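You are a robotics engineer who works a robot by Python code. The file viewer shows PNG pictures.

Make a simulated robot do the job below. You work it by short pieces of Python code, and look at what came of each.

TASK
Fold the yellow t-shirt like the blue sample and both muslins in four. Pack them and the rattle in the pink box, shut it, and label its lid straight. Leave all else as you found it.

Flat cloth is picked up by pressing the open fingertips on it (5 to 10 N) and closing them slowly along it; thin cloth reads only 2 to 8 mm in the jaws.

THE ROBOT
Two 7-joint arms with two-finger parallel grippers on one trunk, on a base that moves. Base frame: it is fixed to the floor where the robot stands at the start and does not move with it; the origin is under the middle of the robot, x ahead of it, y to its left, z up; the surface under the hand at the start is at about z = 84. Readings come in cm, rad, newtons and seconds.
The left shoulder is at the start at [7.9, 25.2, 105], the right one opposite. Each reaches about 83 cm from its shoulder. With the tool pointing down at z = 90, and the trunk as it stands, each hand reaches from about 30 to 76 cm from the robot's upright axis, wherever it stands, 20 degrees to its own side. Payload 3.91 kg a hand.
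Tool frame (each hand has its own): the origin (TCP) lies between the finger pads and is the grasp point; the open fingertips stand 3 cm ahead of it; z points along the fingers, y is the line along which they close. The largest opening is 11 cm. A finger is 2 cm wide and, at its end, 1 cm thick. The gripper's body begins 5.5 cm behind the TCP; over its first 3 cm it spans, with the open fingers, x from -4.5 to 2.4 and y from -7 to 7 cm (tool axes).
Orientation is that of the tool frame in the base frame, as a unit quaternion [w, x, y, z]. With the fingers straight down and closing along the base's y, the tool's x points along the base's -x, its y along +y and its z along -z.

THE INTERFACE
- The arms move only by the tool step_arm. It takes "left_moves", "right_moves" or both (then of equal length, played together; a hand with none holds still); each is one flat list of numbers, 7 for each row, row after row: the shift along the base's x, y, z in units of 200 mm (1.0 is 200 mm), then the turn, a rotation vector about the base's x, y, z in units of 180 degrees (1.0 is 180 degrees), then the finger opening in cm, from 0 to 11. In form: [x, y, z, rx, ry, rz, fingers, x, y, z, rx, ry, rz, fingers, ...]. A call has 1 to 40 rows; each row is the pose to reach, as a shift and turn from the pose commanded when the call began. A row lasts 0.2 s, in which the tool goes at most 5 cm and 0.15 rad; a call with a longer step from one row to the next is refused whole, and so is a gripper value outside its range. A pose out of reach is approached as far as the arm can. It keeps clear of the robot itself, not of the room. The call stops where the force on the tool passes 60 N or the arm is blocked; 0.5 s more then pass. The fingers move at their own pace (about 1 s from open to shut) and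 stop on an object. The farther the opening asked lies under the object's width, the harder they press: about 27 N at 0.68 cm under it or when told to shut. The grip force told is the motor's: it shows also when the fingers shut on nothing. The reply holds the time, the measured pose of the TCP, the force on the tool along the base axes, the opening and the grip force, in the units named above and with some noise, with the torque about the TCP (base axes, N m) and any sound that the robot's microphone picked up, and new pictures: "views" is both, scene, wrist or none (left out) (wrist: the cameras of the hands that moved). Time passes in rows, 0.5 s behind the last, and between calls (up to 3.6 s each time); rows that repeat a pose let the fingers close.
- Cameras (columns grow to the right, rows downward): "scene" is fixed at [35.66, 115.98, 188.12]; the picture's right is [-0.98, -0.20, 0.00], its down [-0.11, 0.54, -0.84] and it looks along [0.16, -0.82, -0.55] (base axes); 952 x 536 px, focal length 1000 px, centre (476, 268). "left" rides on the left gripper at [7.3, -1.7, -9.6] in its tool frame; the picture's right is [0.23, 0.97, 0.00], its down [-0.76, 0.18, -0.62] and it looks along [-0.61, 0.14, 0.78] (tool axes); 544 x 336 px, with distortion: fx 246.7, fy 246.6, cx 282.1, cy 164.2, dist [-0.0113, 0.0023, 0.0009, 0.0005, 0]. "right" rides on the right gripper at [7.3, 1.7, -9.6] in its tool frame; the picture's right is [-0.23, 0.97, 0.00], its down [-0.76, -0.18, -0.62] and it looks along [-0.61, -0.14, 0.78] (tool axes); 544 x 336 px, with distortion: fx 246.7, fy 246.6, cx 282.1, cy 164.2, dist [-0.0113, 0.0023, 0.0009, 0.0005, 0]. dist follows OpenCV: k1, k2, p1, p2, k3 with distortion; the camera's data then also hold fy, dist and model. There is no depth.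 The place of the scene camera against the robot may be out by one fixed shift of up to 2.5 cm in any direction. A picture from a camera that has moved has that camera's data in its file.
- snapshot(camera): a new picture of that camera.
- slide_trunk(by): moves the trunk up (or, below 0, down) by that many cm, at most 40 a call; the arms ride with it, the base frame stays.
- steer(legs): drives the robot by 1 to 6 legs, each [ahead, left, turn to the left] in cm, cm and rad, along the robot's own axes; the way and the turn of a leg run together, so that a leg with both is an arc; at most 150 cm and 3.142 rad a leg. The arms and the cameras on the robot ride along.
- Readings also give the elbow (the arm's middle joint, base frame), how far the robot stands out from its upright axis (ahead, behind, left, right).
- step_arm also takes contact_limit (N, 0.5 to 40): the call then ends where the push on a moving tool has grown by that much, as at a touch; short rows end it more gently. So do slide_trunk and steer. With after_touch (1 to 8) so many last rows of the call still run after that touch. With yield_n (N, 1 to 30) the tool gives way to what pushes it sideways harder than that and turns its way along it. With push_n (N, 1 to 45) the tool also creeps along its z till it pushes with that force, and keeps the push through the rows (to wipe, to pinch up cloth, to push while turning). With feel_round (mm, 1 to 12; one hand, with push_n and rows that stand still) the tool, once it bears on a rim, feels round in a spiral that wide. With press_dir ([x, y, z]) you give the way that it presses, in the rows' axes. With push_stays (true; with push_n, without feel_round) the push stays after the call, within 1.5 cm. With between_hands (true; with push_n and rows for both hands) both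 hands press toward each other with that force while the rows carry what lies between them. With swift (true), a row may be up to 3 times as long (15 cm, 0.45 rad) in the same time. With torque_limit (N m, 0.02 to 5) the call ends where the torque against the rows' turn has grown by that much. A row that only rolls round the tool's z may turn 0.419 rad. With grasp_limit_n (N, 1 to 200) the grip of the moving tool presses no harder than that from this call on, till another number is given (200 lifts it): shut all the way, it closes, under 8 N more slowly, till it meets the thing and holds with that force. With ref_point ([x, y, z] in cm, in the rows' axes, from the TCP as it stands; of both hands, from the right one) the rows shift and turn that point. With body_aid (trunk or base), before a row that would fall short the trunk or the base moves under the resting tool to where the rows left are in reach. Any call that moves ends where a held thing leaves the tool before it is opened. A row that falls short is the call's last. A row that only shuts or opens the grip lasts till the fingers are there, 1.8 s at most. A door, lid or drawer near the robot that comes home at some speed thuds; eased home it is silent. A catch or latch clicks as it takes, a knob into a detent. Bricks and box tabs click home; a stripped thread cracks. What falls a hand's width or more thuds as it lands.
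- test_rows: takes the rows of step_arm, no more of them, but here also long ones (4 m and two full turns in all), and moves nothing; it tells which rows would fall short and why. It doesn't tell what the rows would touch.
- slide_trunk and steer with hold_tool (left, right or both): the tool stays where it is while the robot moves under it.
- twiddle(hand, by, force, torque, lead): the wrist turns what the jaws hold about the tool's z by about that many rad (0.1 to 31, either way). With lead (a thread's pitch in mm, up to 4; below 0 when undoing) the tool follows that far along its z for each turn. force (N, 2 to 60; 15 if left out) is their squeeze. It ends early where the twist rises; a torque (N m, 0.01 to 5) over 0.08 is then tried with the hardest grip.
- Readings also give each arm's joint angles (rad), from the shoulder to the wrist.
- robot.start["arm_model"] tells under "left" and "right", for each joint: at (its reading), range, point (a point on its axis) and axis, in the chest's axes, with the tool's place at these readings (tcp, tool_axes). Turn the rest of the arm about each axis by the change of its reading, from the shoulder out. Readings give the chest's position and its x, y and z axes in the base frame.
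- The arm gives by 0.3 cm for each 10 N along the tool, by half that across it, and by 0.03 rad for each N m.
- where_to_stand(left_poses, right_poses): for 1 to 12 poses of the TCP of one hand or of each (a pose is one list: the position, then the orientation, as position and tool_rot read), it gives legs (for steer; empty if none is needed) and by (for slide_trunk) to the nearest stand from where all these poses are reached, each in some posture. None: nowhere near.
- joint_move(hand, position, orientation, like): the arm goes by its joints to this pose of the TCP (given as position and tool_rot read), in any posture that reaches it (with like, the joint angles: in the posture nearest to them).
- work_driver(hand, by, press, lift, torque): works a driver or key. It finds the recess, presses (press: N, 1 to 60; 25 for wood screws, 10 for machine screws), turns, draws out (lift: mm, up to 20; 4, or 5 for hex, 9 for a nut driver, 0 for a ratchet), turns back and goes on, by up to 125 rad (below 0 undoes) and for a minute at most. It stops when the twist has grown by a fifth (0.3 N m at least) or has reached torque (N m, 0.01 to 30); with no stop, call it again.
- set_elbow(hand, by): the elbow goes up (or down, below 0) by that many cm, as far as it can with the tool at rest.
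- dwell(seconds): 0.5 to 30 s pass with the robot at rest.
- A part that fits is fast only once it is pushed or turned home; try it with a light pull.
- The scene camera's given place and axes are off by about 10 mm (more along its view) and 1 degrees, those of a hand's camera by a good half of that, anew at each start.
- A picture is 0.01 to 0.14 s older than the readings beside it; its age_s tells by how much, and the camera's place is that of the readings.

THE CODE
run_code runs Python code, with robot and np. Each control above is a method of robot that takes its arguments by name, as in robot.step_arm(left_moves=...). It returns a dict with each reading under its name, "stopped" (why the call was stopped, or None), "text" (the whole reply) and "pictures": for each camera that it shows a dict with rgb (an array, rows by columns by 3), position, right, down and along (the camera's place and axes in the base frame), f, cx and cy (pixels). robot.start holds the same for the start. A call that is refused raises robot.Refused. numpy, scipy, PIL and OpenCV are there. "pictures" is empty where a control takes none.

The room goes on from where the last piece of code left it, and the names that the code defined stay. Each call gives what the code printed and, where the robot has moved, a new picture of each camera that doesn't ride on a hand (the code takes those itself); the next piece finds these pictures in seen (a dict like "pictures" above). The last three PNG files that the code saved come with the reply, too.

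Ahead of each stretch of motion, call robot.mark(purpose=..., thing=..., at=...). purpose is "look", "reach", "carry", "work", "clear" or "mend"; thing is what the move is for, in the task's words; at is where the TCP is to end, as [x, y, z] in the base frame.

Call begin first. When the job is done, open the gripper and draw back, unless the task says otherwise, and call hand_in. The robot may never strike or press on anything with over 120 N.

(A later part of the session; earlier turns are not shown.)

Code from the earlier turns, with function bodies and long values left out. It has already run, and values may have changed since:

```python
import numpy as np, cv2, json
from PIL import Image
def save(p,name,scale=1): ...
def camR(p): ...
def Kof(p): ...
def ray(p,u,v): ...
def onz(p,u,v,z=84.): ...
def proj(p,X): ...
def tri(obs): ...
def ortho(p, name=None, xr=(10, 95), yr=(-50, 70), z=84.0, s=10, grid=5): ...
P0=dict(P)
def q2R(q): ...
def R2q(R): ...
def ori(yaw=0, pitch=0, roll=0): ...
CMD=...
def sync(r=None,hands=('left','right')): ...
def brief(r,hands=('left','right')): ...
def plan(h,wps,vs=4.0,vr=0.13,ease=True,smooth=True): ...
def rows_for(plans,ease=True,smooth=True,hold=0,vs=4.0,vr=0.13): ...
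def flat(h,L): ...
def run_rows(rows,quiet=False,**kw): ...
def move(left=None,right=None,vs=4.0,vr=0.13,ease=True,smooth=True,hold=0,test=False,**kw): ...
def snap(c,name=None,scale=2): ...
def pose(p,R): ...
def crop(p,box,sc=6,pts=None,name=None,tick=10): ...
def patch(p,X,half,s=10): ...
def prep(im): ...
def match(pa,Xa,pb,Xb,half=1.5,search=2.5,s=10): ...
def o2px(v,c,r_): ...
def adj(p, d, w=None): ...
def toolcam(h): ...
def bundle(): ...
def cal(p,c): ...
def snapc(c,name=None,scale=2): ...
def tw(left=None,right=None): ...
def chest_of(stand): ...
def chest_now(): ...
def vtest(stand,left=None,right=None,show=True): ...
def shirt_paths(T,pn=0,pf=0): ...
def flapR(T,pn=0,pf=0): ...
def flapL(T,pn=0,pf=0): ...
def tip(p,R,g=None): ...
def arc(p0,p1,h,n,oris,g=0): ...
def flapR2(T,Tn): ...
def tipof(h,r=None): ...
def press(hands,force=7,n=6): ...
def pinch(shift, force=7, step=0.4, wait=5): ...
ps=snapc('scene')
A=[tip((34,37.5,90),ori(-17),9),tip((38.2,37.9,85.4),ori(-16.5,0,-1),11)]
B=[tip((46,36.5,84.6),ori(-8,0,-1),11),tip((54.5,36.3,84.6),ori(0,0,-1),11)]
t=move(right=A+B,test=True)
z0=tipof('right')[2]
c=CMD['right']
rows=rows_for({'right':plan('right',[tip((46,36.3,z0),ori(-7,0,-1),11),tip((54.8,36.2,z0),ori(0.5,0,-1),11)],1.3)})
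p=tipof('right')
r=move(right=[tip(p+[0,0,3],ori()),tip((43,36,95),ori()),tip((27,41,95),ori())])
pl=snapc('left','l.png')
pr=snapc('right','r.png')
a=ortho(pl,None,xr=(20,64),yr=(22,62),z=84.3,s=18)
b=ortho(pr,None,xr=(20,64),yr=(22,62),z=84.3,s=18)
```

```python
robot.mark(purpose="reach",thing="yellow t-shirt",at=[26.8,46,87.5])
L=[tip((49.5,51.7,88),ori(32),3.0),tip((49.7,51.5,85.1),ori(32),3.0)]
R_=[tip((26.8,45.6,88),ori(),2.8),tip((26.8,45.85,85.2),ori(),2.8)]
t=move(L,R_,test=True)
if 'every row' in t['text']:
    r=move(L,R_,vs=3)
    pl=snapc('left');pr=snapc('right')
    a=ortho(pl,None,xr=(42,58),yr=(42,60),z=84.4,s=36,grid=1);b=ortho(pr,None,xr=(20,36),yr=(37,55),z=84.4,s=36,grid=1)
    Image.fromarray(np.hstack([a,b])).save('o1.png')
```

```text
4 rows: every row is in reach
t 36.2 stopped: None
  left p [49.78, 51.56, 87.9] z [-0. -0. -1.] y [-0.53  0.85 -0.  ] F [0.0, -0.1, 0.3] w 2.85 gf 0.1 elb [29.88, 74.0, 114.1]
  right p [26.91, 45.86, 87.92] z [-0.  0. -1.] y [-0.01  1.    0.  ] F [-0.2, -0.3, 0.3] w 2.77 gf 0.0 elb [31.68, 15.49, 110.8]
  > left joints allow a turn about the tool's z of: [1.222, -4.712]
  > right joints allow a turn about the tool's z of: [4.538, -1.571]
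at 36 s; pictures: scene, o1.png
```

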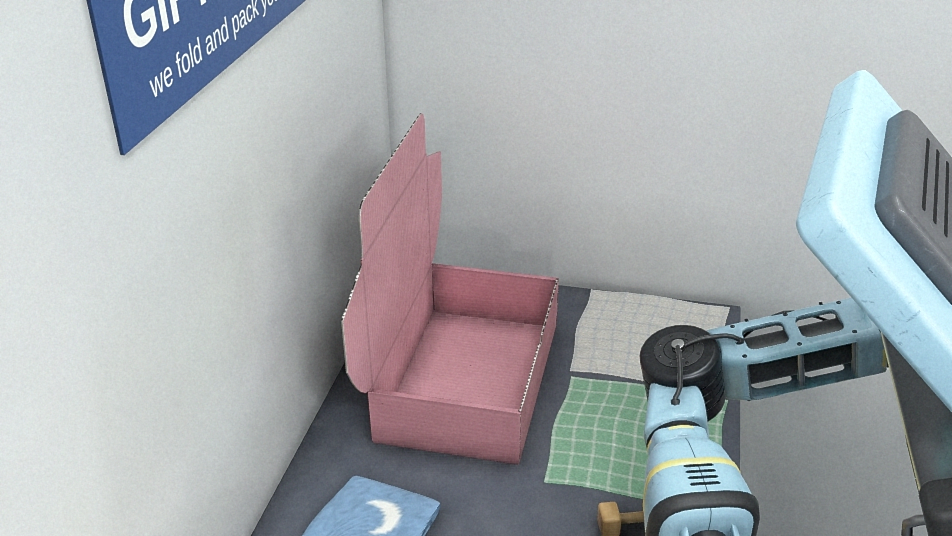

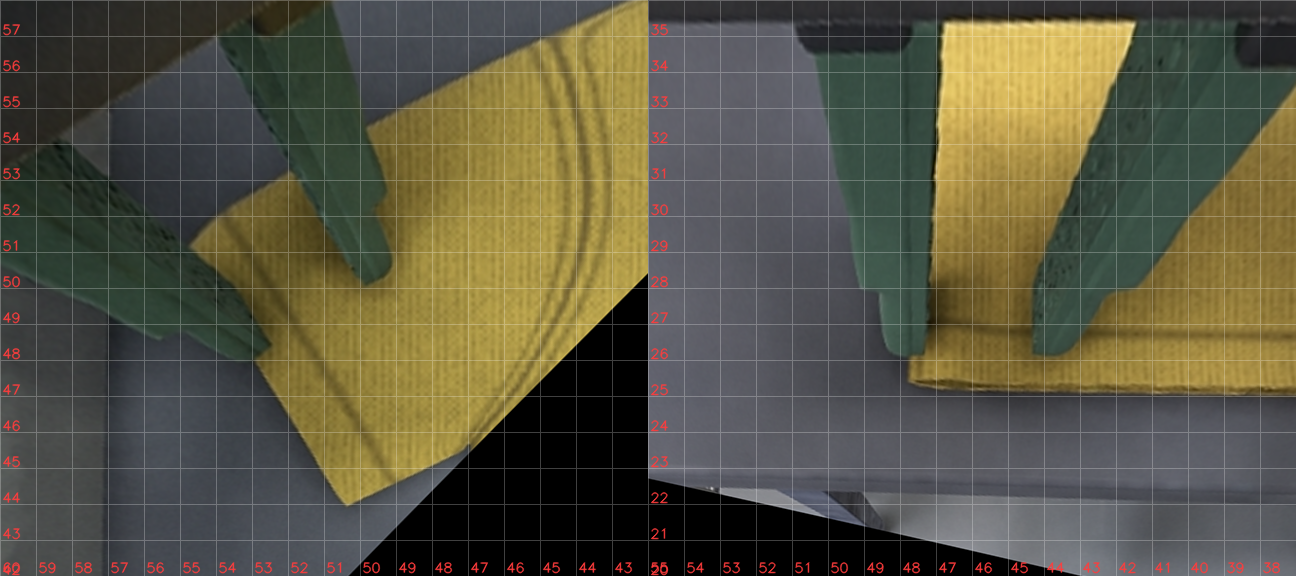

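```python
robot.mark(purpose="work",thing="yellow t-shirt",at=[49,31,88])
r=pinch({'left':-1,'right':-1},wait=4)
CMD['left']['g']=0;CMD['right']['g']=0
a0=tipof('right');b0=tipof('left');print(a0,b0)
pl=snapc('left');pr=snapc('right')
Image.fromarray(np.hstack([crop(pl,(200,40,360,180),4),crop(pr,(200,40,360,180),4)])).save('c.png')
if r['left_width']>0.2 and r['right_width']>0.2:
    N=arc(a0,(26.8,38.7,85.7),2.4,10,lambda f:ori(0,0,45*f))
    F=arc(b0,(49.9,32.2,86.0),7.4,10,lambda f:ori(32-62*f,15*np.sin(np.pi*f),32*f))
    t=move(F,N,vs=2.0,test=True)
    if 'every row' in t['text']:
        r=move(F,N,vs=2.0)
        print(tipof('left'),tipof('right'))
        pl=snapc('left','l.png');pr=snapc('right','r.png')
```

```text
t 38.9 stopped: None
  left p [50.47, 50.5, 87.44] z [ 0.  0. -1.] y [-0.53  0.85  0.  ] F [-1.0, 1.3, 7.1] w 0.38 gf 26.8 elb [30.39, 72.81, 113.7]
  right p [26.85, 44.78, 87.34] z [-0.    0.01 -1.  ] y [-0.01  1.    0.01] F [-0.2, 1.9, 7.2] w 0.4 gf 21.0 elb [31.89, 14.5, 110.61]
  > left joints allow a turn about the tool's z of: [1.222, -4.712]
  > right joints allow a turn about the tool's z of: [4.538, -1.571]
[26.849946   44.79799968 84.340054  ] [50.47 50.5  84.44]
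15 rows: every row is in reach
t 42.4 stopped: None
  left p [49.09, 30.82, 88.3] z [ 0.26  0.46 -0.85] y [0.43 0.73 0.53] F [-0.4, -0.2, 0.6] w 0.35 gf 26.9 elb [31.28, 48.19, 114.6]
  right p [26.87, 36.41, 87.58] z [ 0.    0.71 -0.71] y [0.   0.71 0.71] F [0.0, 0.0, 0.5] w 0.38 gf 21.4 elb [25.0, -7.6, 104.32]
  > left joints allow a turn about the tool's z of: [0.524, -5.585]
  > right joints allow a turn about the tool's z of: [5.411, -2.443]
[49.86943811 32.20521424 85.75566163] [26.87458536 38.52843506 85.45580324]
at 42 s; pictures: scene, c.png, l.png, r.png
```

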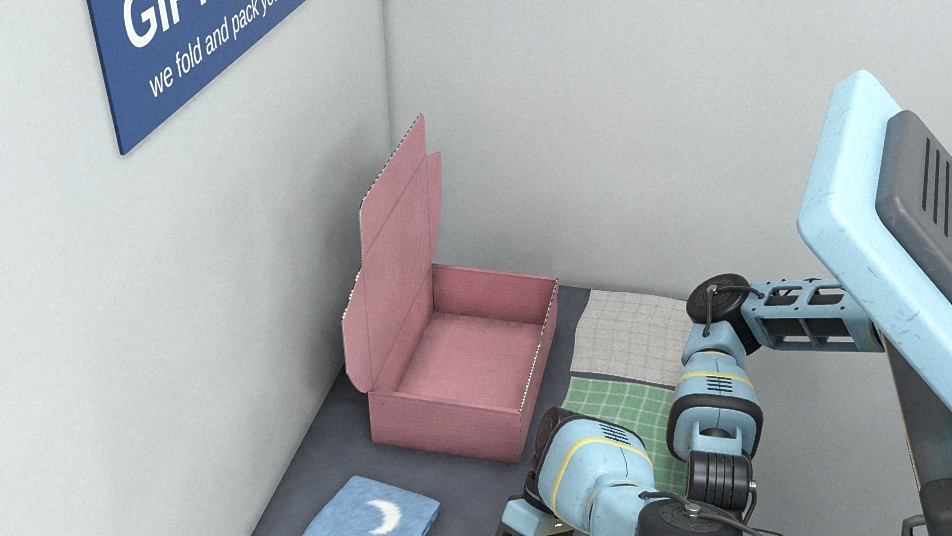

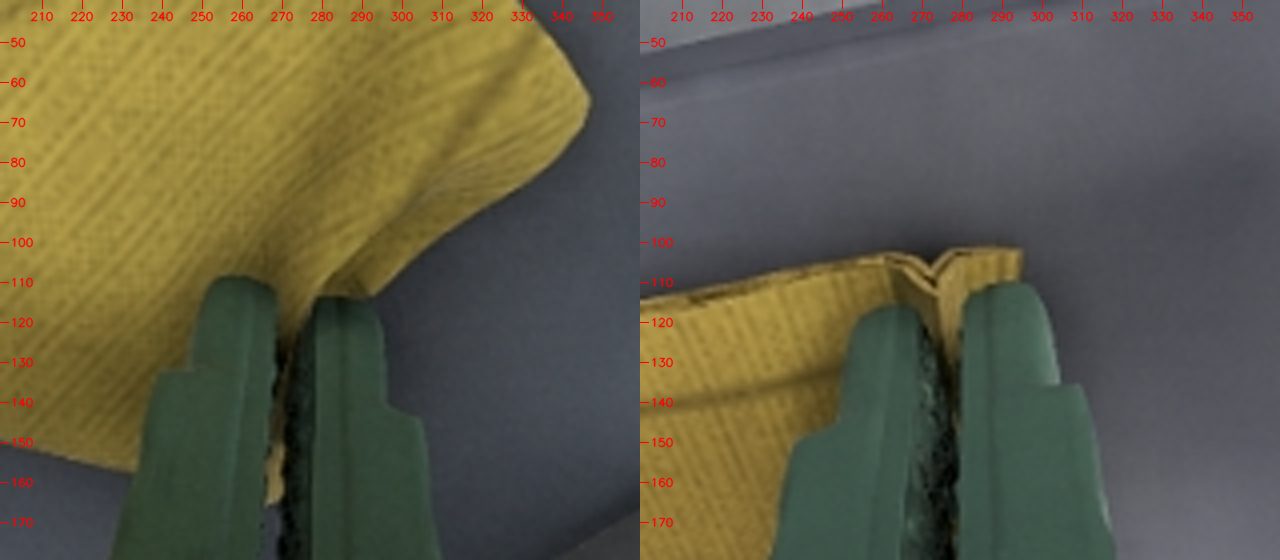

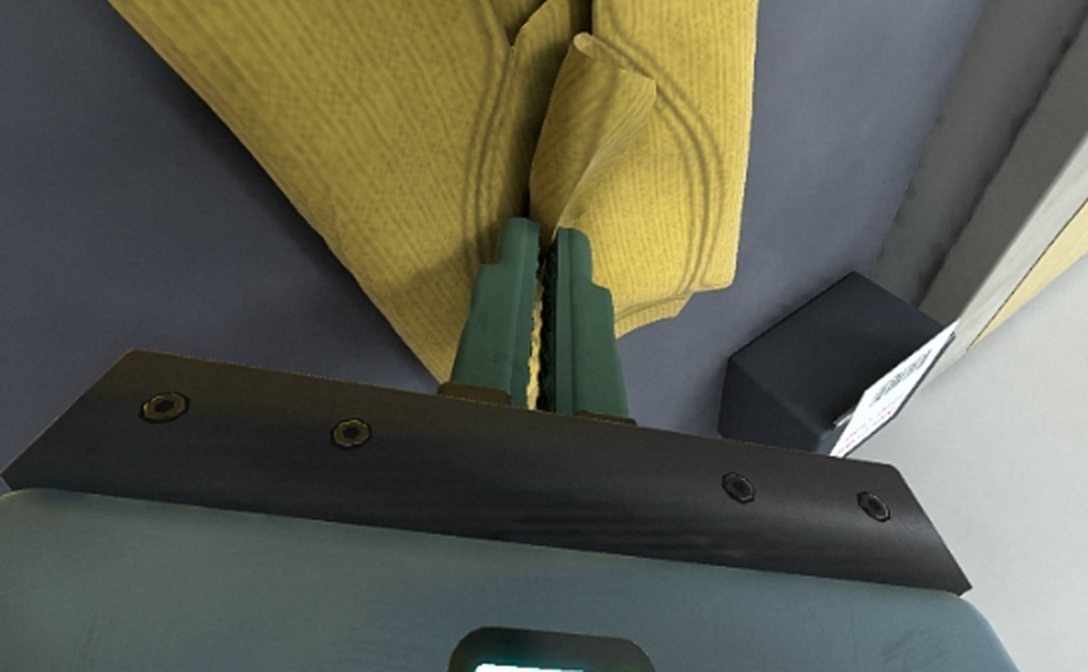

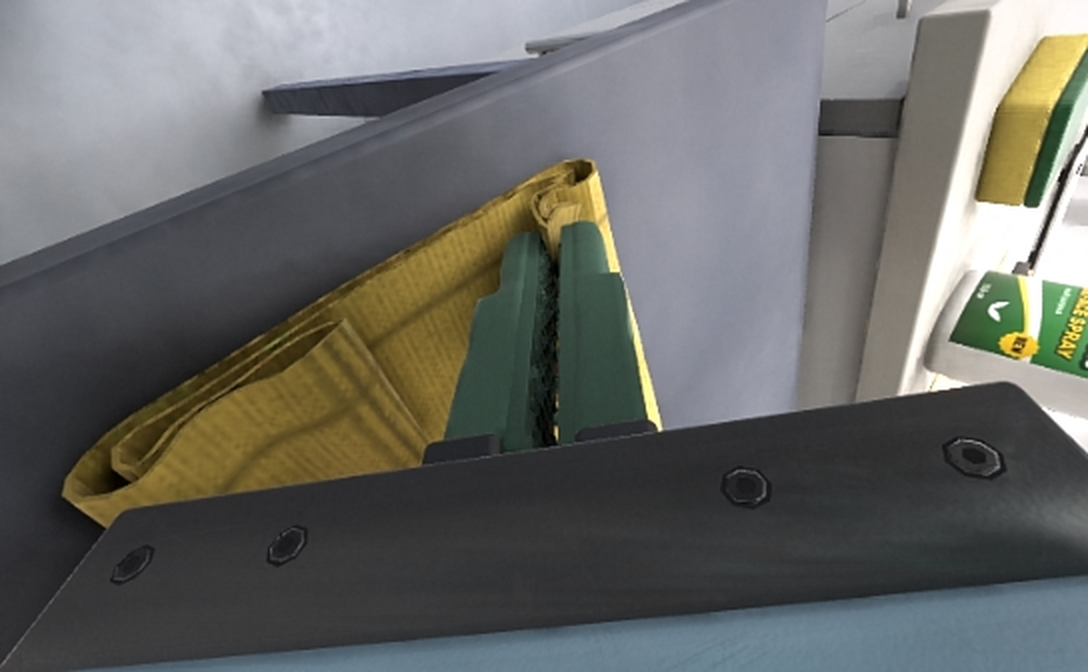

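```python
robot.mark(purpose="clear",thing="yellow t-shirt",at=[47,32,99])
RL=CMD['left']['R'];RR=CMD['right']['R']
rows={'right':[tip((26.8,38.9,86.2),RR,1.4),tip((26.8,38.9,86.3),RR,1.8),tip((26.8,38.3,86.5),RR,1.8),tip((26.8,37.3,86.7),ori(0,0,40),1.8),tip((26.8,36.2,87.0),ori(0,0,33),1.8),tip((26.8,35,88),ori(0,0,26),2.0)],
 'left':[tip((49.75,31.95,86.2),RL,1.4),tip((49.5,31.5,86.3),ori(-30,0,26),2.0),tip((49.0,30.7,86.2),ori(-29,0,19),2.0),tip((48.3,29.6,86.15),ori(-28,0,12),2.0),tip((47.6,28.5,86.2),ori(-26,0,5),2.0),tip((47.1,27.7,87.0),ori(-22,0,0),2.0)]}
rows['right']+=[tip((26.5,34,91),ori(0,0,19),4),tip((26,33.5,94),ori(0,0,12),7),tip((25.5,33,96.5),ori(0,0,5),10),tip((25.5,33,97.5),ori(0,0,0),11)]
rows['left']+=[tip((47,28.5,90),ori(-16),4),tip((47,31,93.5),ori(-9),7),tip((47,33.5,96),ori(-3),10),tip((47,35,97),ori(0),11)]
t=robot.test_rows(left_moves=flat('left',rows['left']),right_moves=flat('right',rows['right']));print(t['text'])
if 'every row' in t['text']:
    r=run_rows(rows)
    pl=snapc('left','l.png');pr=snapc('right','r.png')
    a=ortho(pl,None,xr=(20,64),yr=(20,50),z=84.8,s=22);b=ortho(pr,None,xr=(20,64),yr=(20,50),z=84.8,s=22)
    Image.fromarray(np.hstack([a,b])).save('o1.png')
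```

```text
every row is in reach
t 44.8 stopped: None
  right p [25.48, 32.83, 100.31] z [ 0.   -0.01 -1.  ] y [ 0.    1.   -0.01] F [-0.2, 0.1, 0.1] w 11.0 gf 0.0 elb [32.6, 2.89, 119.79]
  left p [47.0, 35.03, 99.7] z [-0.01 -0.   -1.  ] y [-0.  1. -0.] F [0.0, -0.1, 0.0] w 11.0 gf 0.1 elb [33.42, 62.71, 119.1]
  > left joints allow a turn about the tool's z of: [1.047, -4.887]
  > right joints allow a turn about the tool's z of: [4.189, -1.745]
at 45 s; pictures: scene, l.png, r.png, o1.png
```

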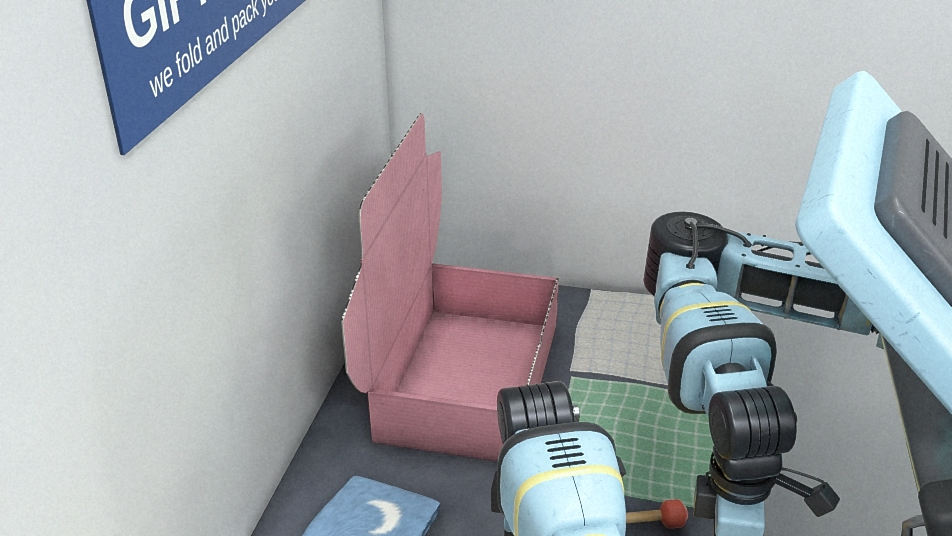

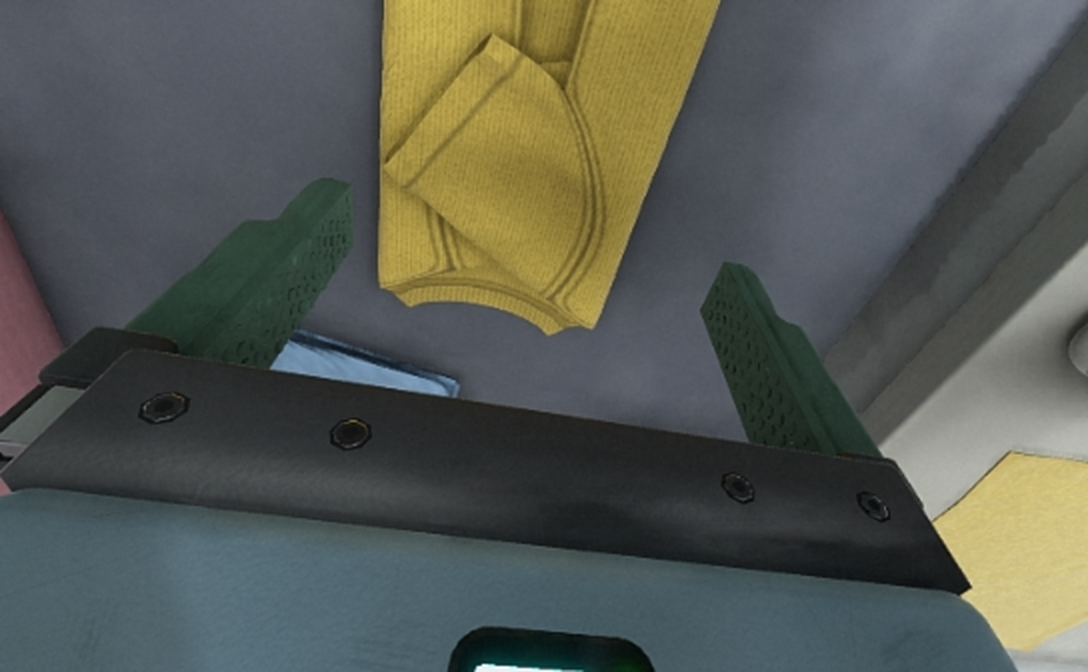

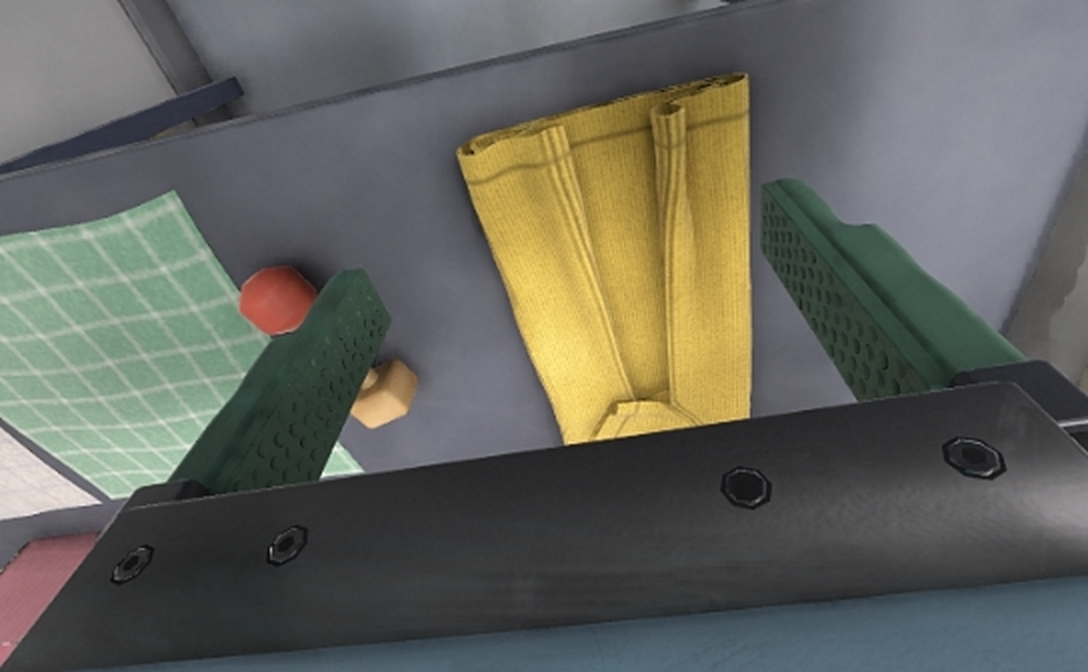

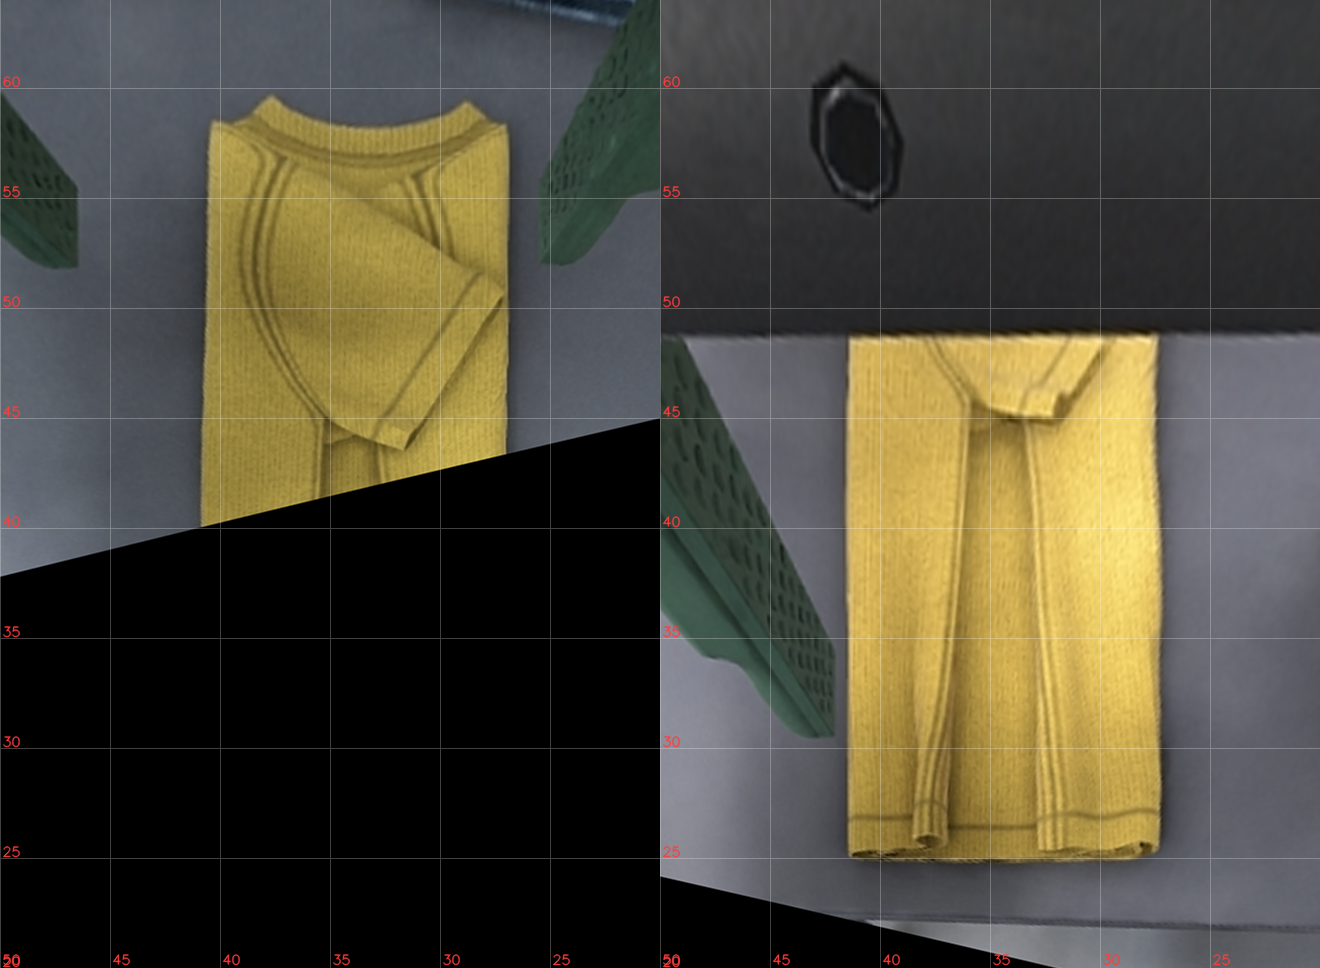

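```python
def lastfold(y0,y1,pit,T,pit1=None):
    pit1=pit if pit1 is None else pit1
    out={}
    for h,s,yy in(('left',1,39.0),('right',-1,28.5)):
        o=lambda f:ori(-s*(y0+(y1-y0)*f),pit+(pit1-pit)*f,s*T*f)
        out[h]=[tip((55.5,yy+s*4,93),o(0),3.6),tip((55.5,yy,84.6),o(0),3.6)]+arc((54,yy,84.6),(30.5,yy+.6,86.3),9.5,4,o)+[tip((25,yy+.6,86.5),ori(-s*y1,pit1,0),2)]
    return out['left'],out['right']
pre=([tip((47,45,97),ori(-20),8)],[tip((30,18,97),ori(20),8)])
st0=(-5.28,34.45,-0.2,119.2)
for y0,y1,pit,T in((60,90,10,30),(60,90,20,30),(70,90,15,30),(80,90,15,30),(90,90,15,30),(90,90,25,30),(60,90,30,30)):
    print(y0,y1,pit,T)
    L,R_=lastfold(y0,y1,pit,T)
    for st in(st0,(-11,34.4,0,119.2)):
        vtest(st,pre[0]+L,pre[1]+R_)
```

```text
60 90 10 30
(-5.28, 34.45, -0.2, 119.2) left hand would fall short: row 2, 3, 4 (row 2: joint 7 at its end (1 is at the shoulder); short by 2.7 cm and 0.209 rad | right hand would fall short: row 2, 3, 4 (row 2: joint 7 at its end (1 is at the shoulder); short by 5.2 cm and 0.14 rad
(-11, 34.4, 0, 119.2) left hand would fall short: row 2, 3, 4, 5 (row 2: joint 7 at its end (1 is at the shoulder); short by 4.8 cm and 0.367 rad | right hand would fall short: row 2, 3, 4, 5 (row 2: joint 7 at its end (1 is at the shoulder); short by 8.5 cm and 0.244 rad
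60 90 20 30
(-5.28, 34.45, -0.2, 119.2) left hand would fall short: row 2, 3, 4 (row 2: joint 7 at its end (1 is at the shoulder); short by 2.4 cm and 0.192 rad | right hand would fall short: row 2, 3, 4 (row 2: joint 7 at its end (1 is at the shoulder); short by 4.9 cm and 0.14 rad
(-11, 34.4, 0, 119.2) left hand would fall short: row 2, 3, 4, 5 (row 2: joint 7 at its end (1 is at the shoulder); short by 4.4 cm and 0.367 rad | right hand would fall short: row 2, 3, 4, 5 (row 2: joint 7 at its end (1 is at the shoulder); short by 8.0 cm and 0.227 rad
70 90 15 30
(-5.28, 34.45, -0.2, 119.2) left hand would fall short: row 2, 3, 4, 5 (row 2: joint 7 at its end (1 is at the shoulder); short by 3.7 cm and 0.367 rad | right hand would fall short: row 2, 3, 4, 5 (row 2: joint 7 at its end (1 is at the shoulder); short by 7.8 cm and 0.279 rad
(-11, 34.4, 0, 119.2) left hand would fall short: row 2, 3, 4, 5 (row 2: joint 7 at its end (1 is at the shoulder); short by 5.4 cm and 0.524 rad | right hand would fall short: row 2, 3, 4, 5, 6 (row 2: joint 7 at its end (1 is at the shoulder); short by 10.6 cm and 0.367 rad
80 90 15 30
(-5.28, 34.45, -0.2, 119.2) left hand would fall short: row 2, 3, 4, 5 (row 2: joint 7 at its end (1 is at the shoulder); short by 4.7 cm and 0.541 rad | right hand would fall short: row 2, 3, 4, 5 (row 2: joint 7 at its end (1 is at the shoulder); short by 10.0 cm and 0.401 rad
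(-11, 34.4, 0, 119.2) left hand would fall short: row 2, 3, 4, 5, 6 (row 2: joint 7 at its end (1 is at the shoulder); short by 6.1 cm and 0.698 rad | right hand would fall short: row 2, 3, 4, 5, 6 (row 2: joint 7 at its end (1 is at the shoulder); short by 12.5 cm and 0.506 rad
90 90 15 30
(-5.28, 34.45, -0.2, 119.2) left hand would fall short: row 2, 3, 4, 5, 6 (row 2: joint 7 at its end (1 is at the shoulder); short by 5.4 cm and 0.698 rad | right hand would fall short: row 2, 3, 4, 5, 6 (row 2: joint 7 at its end (1 is at the shoulder); short by 11.8 cm and 0.559 rad
(-11, 34.4, 0, 119.2) left hand would fall short: row 2, 3, 4, 5, 6 (row 2: joint 7 at its end (1 is at the shoulder); short by 6.6 cm and 0.873 rad | right hand would fall short: row 2, 3, 4, 5, 6 (row 2: joint 7 at its end (1 is at the shoulder); short by 14.0 cm and 0.663 rad
90 90 25 30
(-5.28, 34.45, -0.2, 119.2) left hand would fall short: row 2, 3, 4, 5, 6 (row 2: joint 7 at its end (1 is at the shoulder); short by 5.4 cm and 0.733 rad | right hand would fall short: row 2, 3, 4, 5, 6 (row 2: joint 7 at its end (1 is at the shoulder); short by 12.1 cm and 0.593 rad
(-11, 34.4, 0, 119.2) left hand would fall short: row 2, 3, 4, 5, 6 (row 2: joint 7 at its end (1 is at the shoulder); short by 6.6 cm and 0.89 rad | right hand would fall short: row 2, 3, 4, 5, 6 (row 2: joint 7 at its end (1 is at the shoulder); short by 14.1 cm and 0.698 rad
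60 90 30 30
(-5.28, 34.45, -0.2, 119.2) left hand would fall short: row 2, 3, 4 (row 2: joint 7 at its end (1 is at the shoulder); short by 2.1 cm and 0.209 rad | right hand would fall short: row 2, 3, 4 (row 2: joint 7 at its end (1 is at the shoulder); short by 4.5 cm and 0.157 rad
(-11, 34.4, 0, 119.2) left hand would fall short: row 2, 3, 4, 5 (row 2: joint 7 at its end (1 is at the shoulder); short by 3.9 cm and 0.384 rad | right hand would fall short: row 2, 3, 4, 5 (row 2: joint 7 at its end (1 is at the shoulder); short by 7.6 cm and 0.262 rad
at 45 s; pictures: scene
```

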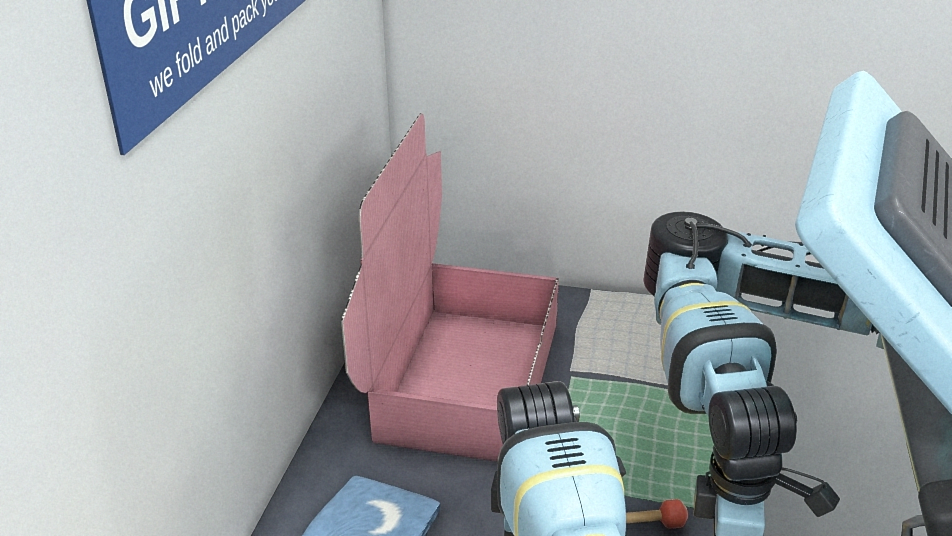

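```python
import re
def short(t): return re.sub(r' \(1 is at the shoulder\)| would fall short| hand','',t)
for y0,y1,pit,T in((42,90,10,30),(42,90,18,30),(42,90,25,30),(-90,-90,-15,-30),(-90,-90,-22,-30),(-90,-90,-30,-30)):
    print(y0,y1,pit,T)
    L,R_=lastfold(y0,y1,pit,T)
    for st in(st0,(-2,34.4,0,119.2)):
        print('   ',st,short(vtest(st,pre[0]+L,pre[1]+R_,False)))
```

```text
42 90 10 30
    (-5.28, 34.45, -0.2, 119.2) every row is in reach
    (-2, 34.4, 0, 119.2) every row is in reach
42 90 18 30
    (-5.28, 34.45, -0.2, 119.2) every row is in reach
    (-2, 34.4, 0, 119.2) every row is in reach
42 90 25 30
    (-5.28, 34.45, -0.2, 119.2) every row is in reach
    (-2, 34.4, 0, 119.2) left: row 7 (row 7: joint 4 at its end; short by 5.6 cm and 0.192 rad | right: row 7, 8 (row 7: joint 4 at its end; short by 6.6 cm and 0.209 rad
-90 -90 -15 -30
    (-5.28, 34.45, -0.2, 119.2) every row is in reach
    (-2, 34.4, 0, 119.2) every row is in reach
-90 -90 -22 -30
    (-5.28, 34.45, -0.2, 119.2) every row is in reach
    (-2, 34.4, 0, 119.2) right: row 7 (row 7: joint 4 at its end; short by 2.9 cm and 0.052 rad
-90 -90 -30 -30
    (-5.28, 34.45, -0.2, 119.2) every row is in reach
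    (-2, 34.4, 0, 119.2) right: row 7 (row 7: joint 4 at its end; short by 2.8 cm and 0.052 rad
at 45 s; pictures: scene
```

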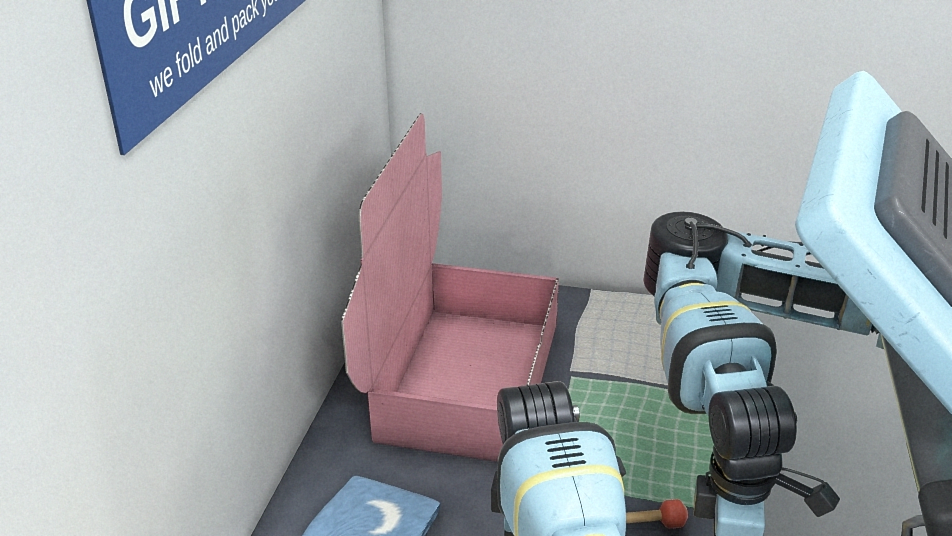

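```python
for yaw,pit in((0,0),(42,0),(42,10),(42,18),(-90,0),(-90,-15)):
    o=[]
    for sep in(18,15,13,11.5,10.5,9,7.5,6,4):
        L=[tip((55.5,33.7+sep/2+4,93),ori(-yaw,pit),3.6),tip((55.5,33.7+sep/2,84.6),ori(-yaw,pit),3.6)]
        R_=[tip((55.5,33.7-sep/2-4,93),ori(yaw,pit),3.6),tip((55.5,33.7-sep/2,84.6),ori(yaw,pit),3.6)]
        t=vtest(st0,pre[0]+L,pre[1]+R_,False)
        o.append((sep,'ok' if 'every' in t else 'X'))
    print(yaw,pit,o,short(t))
```

```text
0 0 [(18, 'ok'), (15, 'ok'), (13, 'ok'), (11.5, 'ok'), (10.5, 'ok'), (9, 'ok'), (7.5, 'ok'), (6, 'X'), (4, 'X')] left: row 3 (row 3: the arm would meet the other arm; short by 4.2 cm and 0.0 rad | right: row 3 (row 3: the arm would meet the other arm; short by 3.5 cm and 0.0 rad
42 0 [(18, 'X'), (15, 'X'), (13, 'X'), (11.5, 'X'), (10.5, 'X'), (9, 'X'), (7.5, 'X'), (6, 'X'), (4, 'X')] left: row 3 (row 3: joint 7 at its end; short by 9.4 cm and 0.0 rad | right: row 3 (row 3: joint 7 at its end; short by 7.1 cm and 0.0 rad
42 10 [(18, 'ok'), (15, 'ok'), (13, 'ok'), (11.5, 'ok'), (10.5, 'ok'), (9, 'ok'), (7.5, 'ok'), (6, 'ok'), (4, 'ok')] every row is in reach
42 18 [(18, 'ok'), (15, 'ok'), (13, 'ok'), (11.5, 'ok'), (10.5, 'ok'), (9, 'ok'), (7.5, 'ok'), (6, 'ok'), (4, 'ok')] every row is in reach
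-90 0 [(18, 'ok'), (15, 'ok'), (13, 'ok'), (11.5, 'ok'), (10.5, 'ok'), (9, 'X'), (7.5, 'X'), (6, 'ok'), (4, 'X')] left: row 3 (row 3: the arm would meet the other arm; short by 7.1 cm and 0.0 rad | right: row 3 (row 3: the arm would meet the other arm; short by 7.1 cm and 0.0 rad
-90 -15 [(18, 'ok'), (15, 'ok'), (13, 'ok'), (11.5, 'ok'), (10.5, 'ok'), (9, 'ok'), (7.5, 'ok'), (6, 'ok'), (4, 'ok')] every row is in reach
at 45 s; pictures: scene
```

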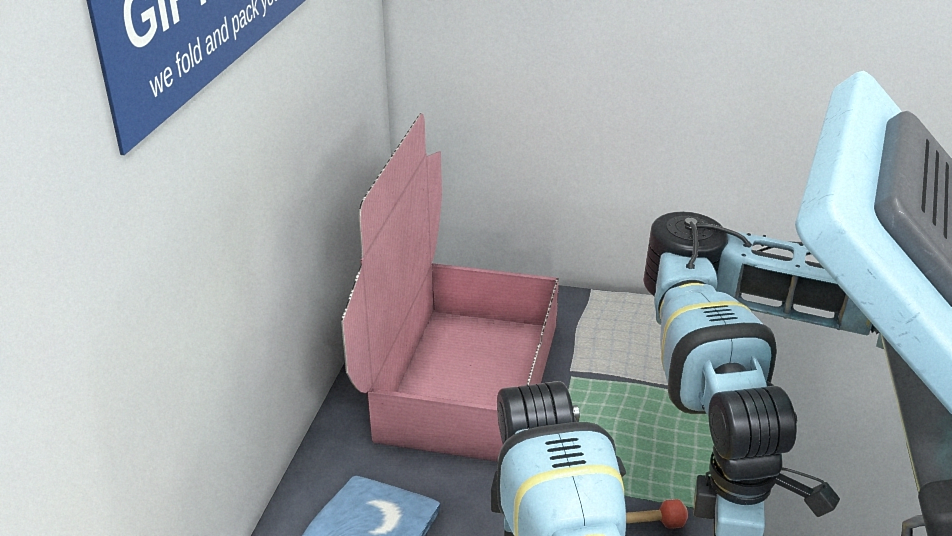

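```python
q=cal(toolcam('left'),'left')
for uv in((65,175),(447,231),(2,240),(484,295)): print(uv,np.round(onz(q,*uv,z=-5.5),2),np.round(onz(q,*uv,z=-7),2))
from scipy.spatial import cKDTree
def boxpts(x,y,z,d=0.7):
    g=[np.linspace(a,b,max(2,int((b-a)/d)+1)) for a,b in(x,y,z)]
    P=np.stack(np.meshgrid(*g,indexing='ij'),-1).reshape(-1,3)
    m=np.zeros(len(P),bool)
    for k,(a,b) in enumerate((x,y,z)): m|=np.isclose(P[:,k],a)|np.isclose(P[:,k],b)
    return P[m]
def cylpts(r,z0,z1):
    a=np.linspace(0,2*np.pi,32,endpoint=False)
    return np.array([[r*np.cos(t),r*np.sin(t),z] for t in a for z in np.arange(z0,z1+.1,.8)])
def handpts(h,g):
    s=-1 if h=='left' else 1
    P=[boxpts((-1,1),(g/2,g/2+1),(0.8,3),.5),boxpts((-1,1),(-g/2-1,-g/2),(0.8,3),.5),
       boxpts((-1.1,1.1),(g/2,g/2+1.7),(-5.5,0.8)),boxpts((-1.1,1.1),(-g/2-1.7,-g/2),(-5.5,0.8)),
       boxpts((-2.4,2.4),(-6.5,6.5),(-10,-5.5)),boxpts((-4.5,-2.4),(-3,3),(-11,-6.5)),
       boxpts((5.5,10.3),(s*1.7-2,s*1.7+2),(-13,-8.8)),cylpts(3.8,-15,-10),cylpts(5.8,-23,-15)]
    return np.vstack(P)
def world(h,w): return w[1].apply(handpts(h,w[2] if w[2] is not None else 3))+w[0]
def gap(wl,wr): return cKDTree(world('left',wl)).query(world('right',wr))[0].min()
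for y0,y1,pit,T in((42,90,10,30),(42,90,18,30),(42,90,22,30),(42,70,18,30),(42,42,18,30)):
    L,R_=lastfold(y0,y1,pit,T);print(y0,y1,pit,T,[round(gap(a,b),1) for a,b in zip(L,R_)])
a=crop(P0['scene'],(460,130,600,340),5);Image.fromarray(a).save('c.png')
ps=cal(P0['scene'],'scene');W=world('right',(np.array(robot.start['right_position']),q2R(robot.start['right_tool_rot']),11))
b=a.copy()
for u,v in proj(ps,W): cv2.circle(b,(int((u-460+.5)*5),int((v-130+.5)*5)),1,(255,255,0),-1)
Image.fromarray(np.hstack([a,b])).save('c.png')
```

```text
(65, 175) [ 2.42 -5.32 -5.5 ] [ 4.1  -3.93 -7.  ]
(447, 231) [ 2.57  5.13 -5.5 ] [ 4.2   3.02 -7.  ]
(2, 240) [-0.97 -8.04 -5.5 ] [ 1.85 -5.74 -7.  ]
(484, 295) [-0.91  9.48 -5.5 ] [ 1.89  5.91 -7.  ]
42 90 10 30 [np.float64(7.7), np.float64(0.0), np.float64(0.1), np.float64(0.9), np.float64(2.2), np.float64(4.9), np.float64(4.9)]
42 90 18 30 [np.float64(9.3), np.float64(1.3), np.float64(2.1), np.float64(3.5), np.float64(5.1), np.float64(7.8), np.float64(7.8)]
42 90 22 30 [np.float64(10.1), np.float64(2.1), np.float64(3.1), np.float64(4.8), np.float64(6.5), np.float64(8.6), np.float64(8.6)]
42 70 18 30 [np.float64(9.3), np.float64(1.3), np.float64(1.1), np.float64(1.5), np.float64(2.0), np.float64(2.6), np.float64(5.9)]
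42 42 18 30 [np.float64(9.3), np.float64(1.3), np.float64(0.0), np.float64(0.0), np.float64(0.0), np.float64(0.0), np.float64(1.3)]
at 45 s; pictures: c.png
```

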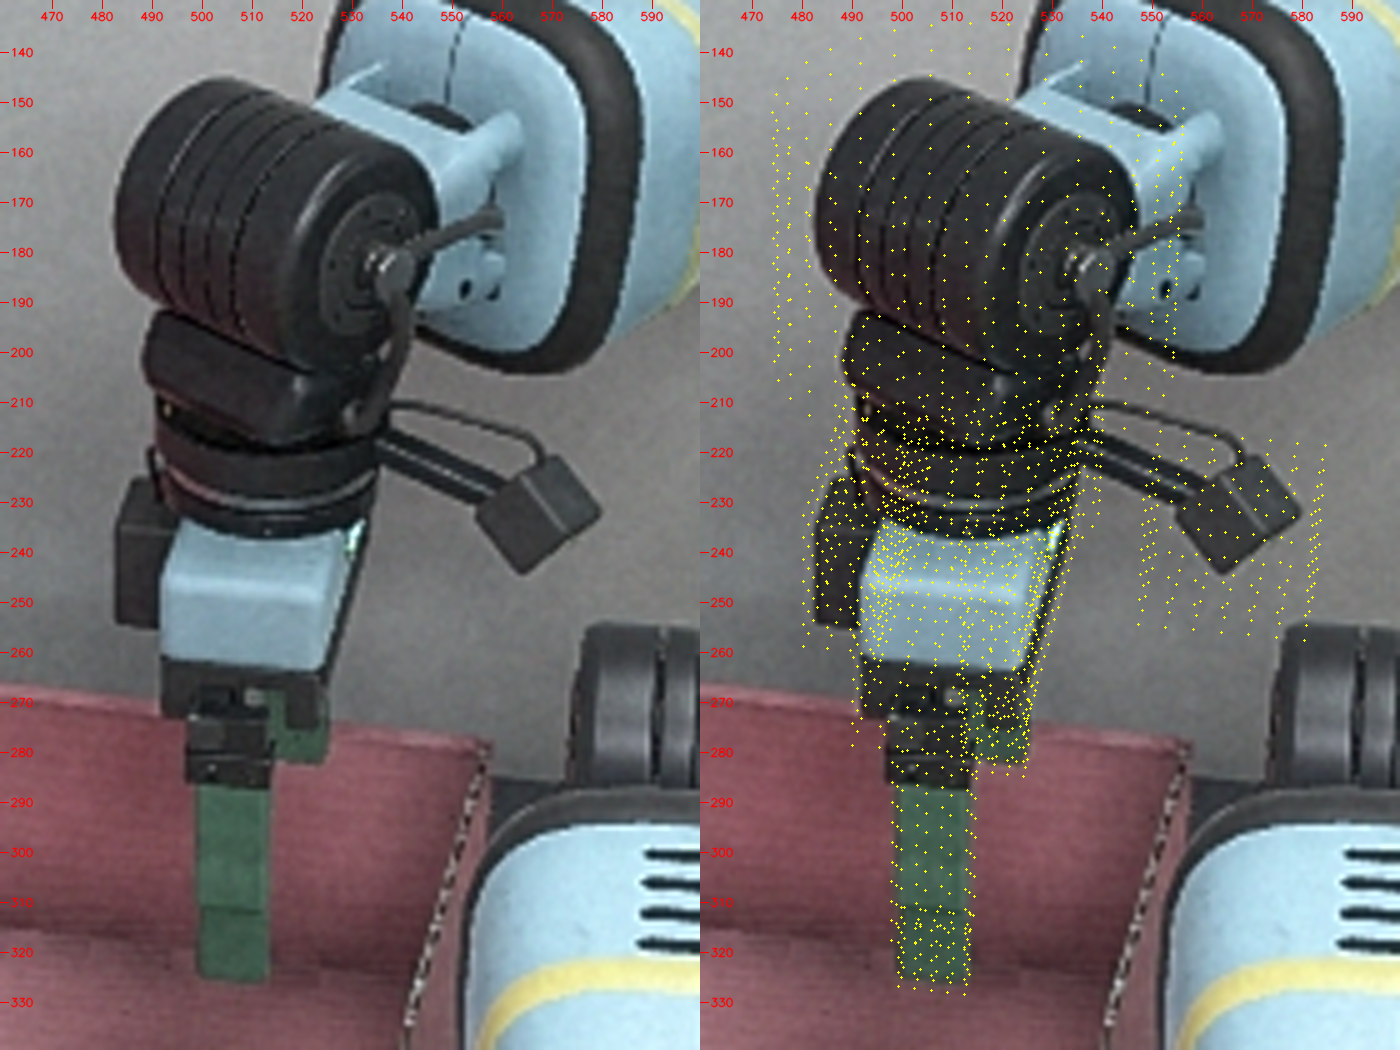

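```python
def handpts(h,g):
    s=-1 if h=='left' else 1
    P=[boxpts((-1,1),(g/2,g/2+1),(0.8,3),.5),boxpts((-1,1),(-g/2-1,-g/2),(0.8,3),.5),
       boxpts((-1.1,1.1),(g/2,g/2+1.6),(-6.5,0.8)),boxpts((-1.1,1.1),(-g/2-1.6,-g/2),(-6.5,0.8)),
       boxpts((-2.4,2.4),(-5.5,5.5),(-10,-5.5)),boxpts((-4.5,-2.4),(-2.5,2.5),(-11,-6.5)),
       boxpts((6.6,10.0),(s*1.9-1.7,s*1.9+1.7),(-12.6,-9.0)),cylpts(3.6,-15,-10),cylpts(5.0,-22.5,-15)]
    return np.vstack(P)
def gaps(left,right,**kw):
    rows=rows_for({'left':plan('left',left,**kw),'right':plan('right',right,**kw)})
    g=[round(float(gap(a,b)),1) for a,b in zip(rows['left'],rows['right'])];print('gaps',g);return min(g)
oL=lambda T=0,ln=25:ori(90,-ln,-T);oR=lambda T=0,ln=25:ori(-90,-ln,T)
L=[tip((52,43,96),ori(40,-10),7),tip((55.3,40.5,90),oL(),3.6),tip((55.4,38.5,87.0),oL(),3.6)]
R_=[tip((43,23,96),ori(-40,-10),7),tip((55.3,27.3,90),oR(),3.6),tip((55.6,29.2,87.0),oR(),3.6)]
g=gaps(L,R_);t=move(L,R_,test=True)
if g>1.5 and 'every row' in t['text']:
    robot.mark(purpose="reach",thing="yellow t-shirt",at=[55.4,39.8,88])
    r=move(L,R_)
    pl=snapc('left','l.png');pr=snapc('right','r.png')
    a=ortho(pl,None,xr=(48,64),yr=(29,47),z=85,s=36,grid=1);b=ortho(pr,None,xr=(48,64),yr=(21,39),z=85,s=36,grid=1)
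    Image.fromarray(np.hstack([a,b])).save('o1.png')
```

```text
gaps [5.7, 4.5, 4.4, 6.5, 7.7, 8.2, 8.5, 7.2, 6.0, 5.3, 4.9, 4.9, 5.1, 3.8, 1.3]
15 rows: every row is in reach
at 45 s; pictures: scene
```

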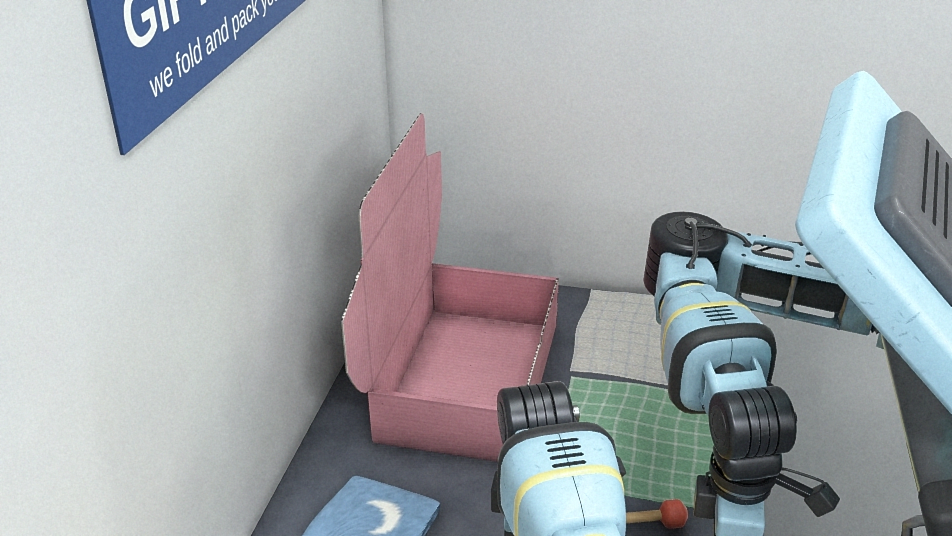

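```python
oL=lambda T=0,ln=27:ori(90,-ln,-T);oR=lambda T=0,ln=27:ori(-90,-ln,T)
L=[tip((52,43,96),ori(40,-10),7),tip((55.3,40.5,90),oL(),3.6),tip((55.4,38.6,87.0),oL(),3.6)]
R_=[tip((43,23,96),ori(-40,-10),7),tip((55.3,27.3,90),oR(),3.6),tip((55.6,29.1,87.0),oR(),3.6)]
g=gaps(L,R_);t=move(L,R_,test=True)
if g>1.5 and 'every row' in t['text']:
    robot.mark(purpose="reach",thing="yellow t-shirt",at=[55.4,39.8,88])
    r=move(L,R_)
    pl=snapc('left','l.png');pr=snapc('right','r.png')
    a=ortho(pl,None,xr=(48,64),yr=(29,47),z=85,s=36,grid=1);b=ortho(pr,None,xr=(48,64),yr=(21,39),z=85,s=36,grid=1)
    Image.fromarray(np.hstack([a,b])).save('o1.png')
```

```text
gaps [5.7, 4.5, 4.4, 6.5, 7.8, 8.2, 8.6, 7.3, 6.3, 5.7, 5.5, 5.6, 6.0, 5.0, 2.6]
15 rows: every row is in reach
t 48.2 stopped: None
  left p [55.39, 39.97, 89.39] z [ 0.   -0.45 -0.89] y [-1.    0.01 -0.01] F [0.1, -0.4, 0.4] w 3.6 gf 0.1 elb [31.51, 67.7, 110.79]
  right p [55.61, 27.62, 89.41] z [ 0.    0.46 -0.89] y [ 1. -0. -0.] F [-0.2, -0.2, 0.2] w 3.6 gf 0.0 elb [31.1, 0.61, 110.42]
  > left joints allow a turn about the tool's z of: [2.094, -4.014]
  > right joints allow a turn about the tool's z of: [4.014, -1.92]
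at 48 s; pictures: scene, l.png, r.png, o1.png
```

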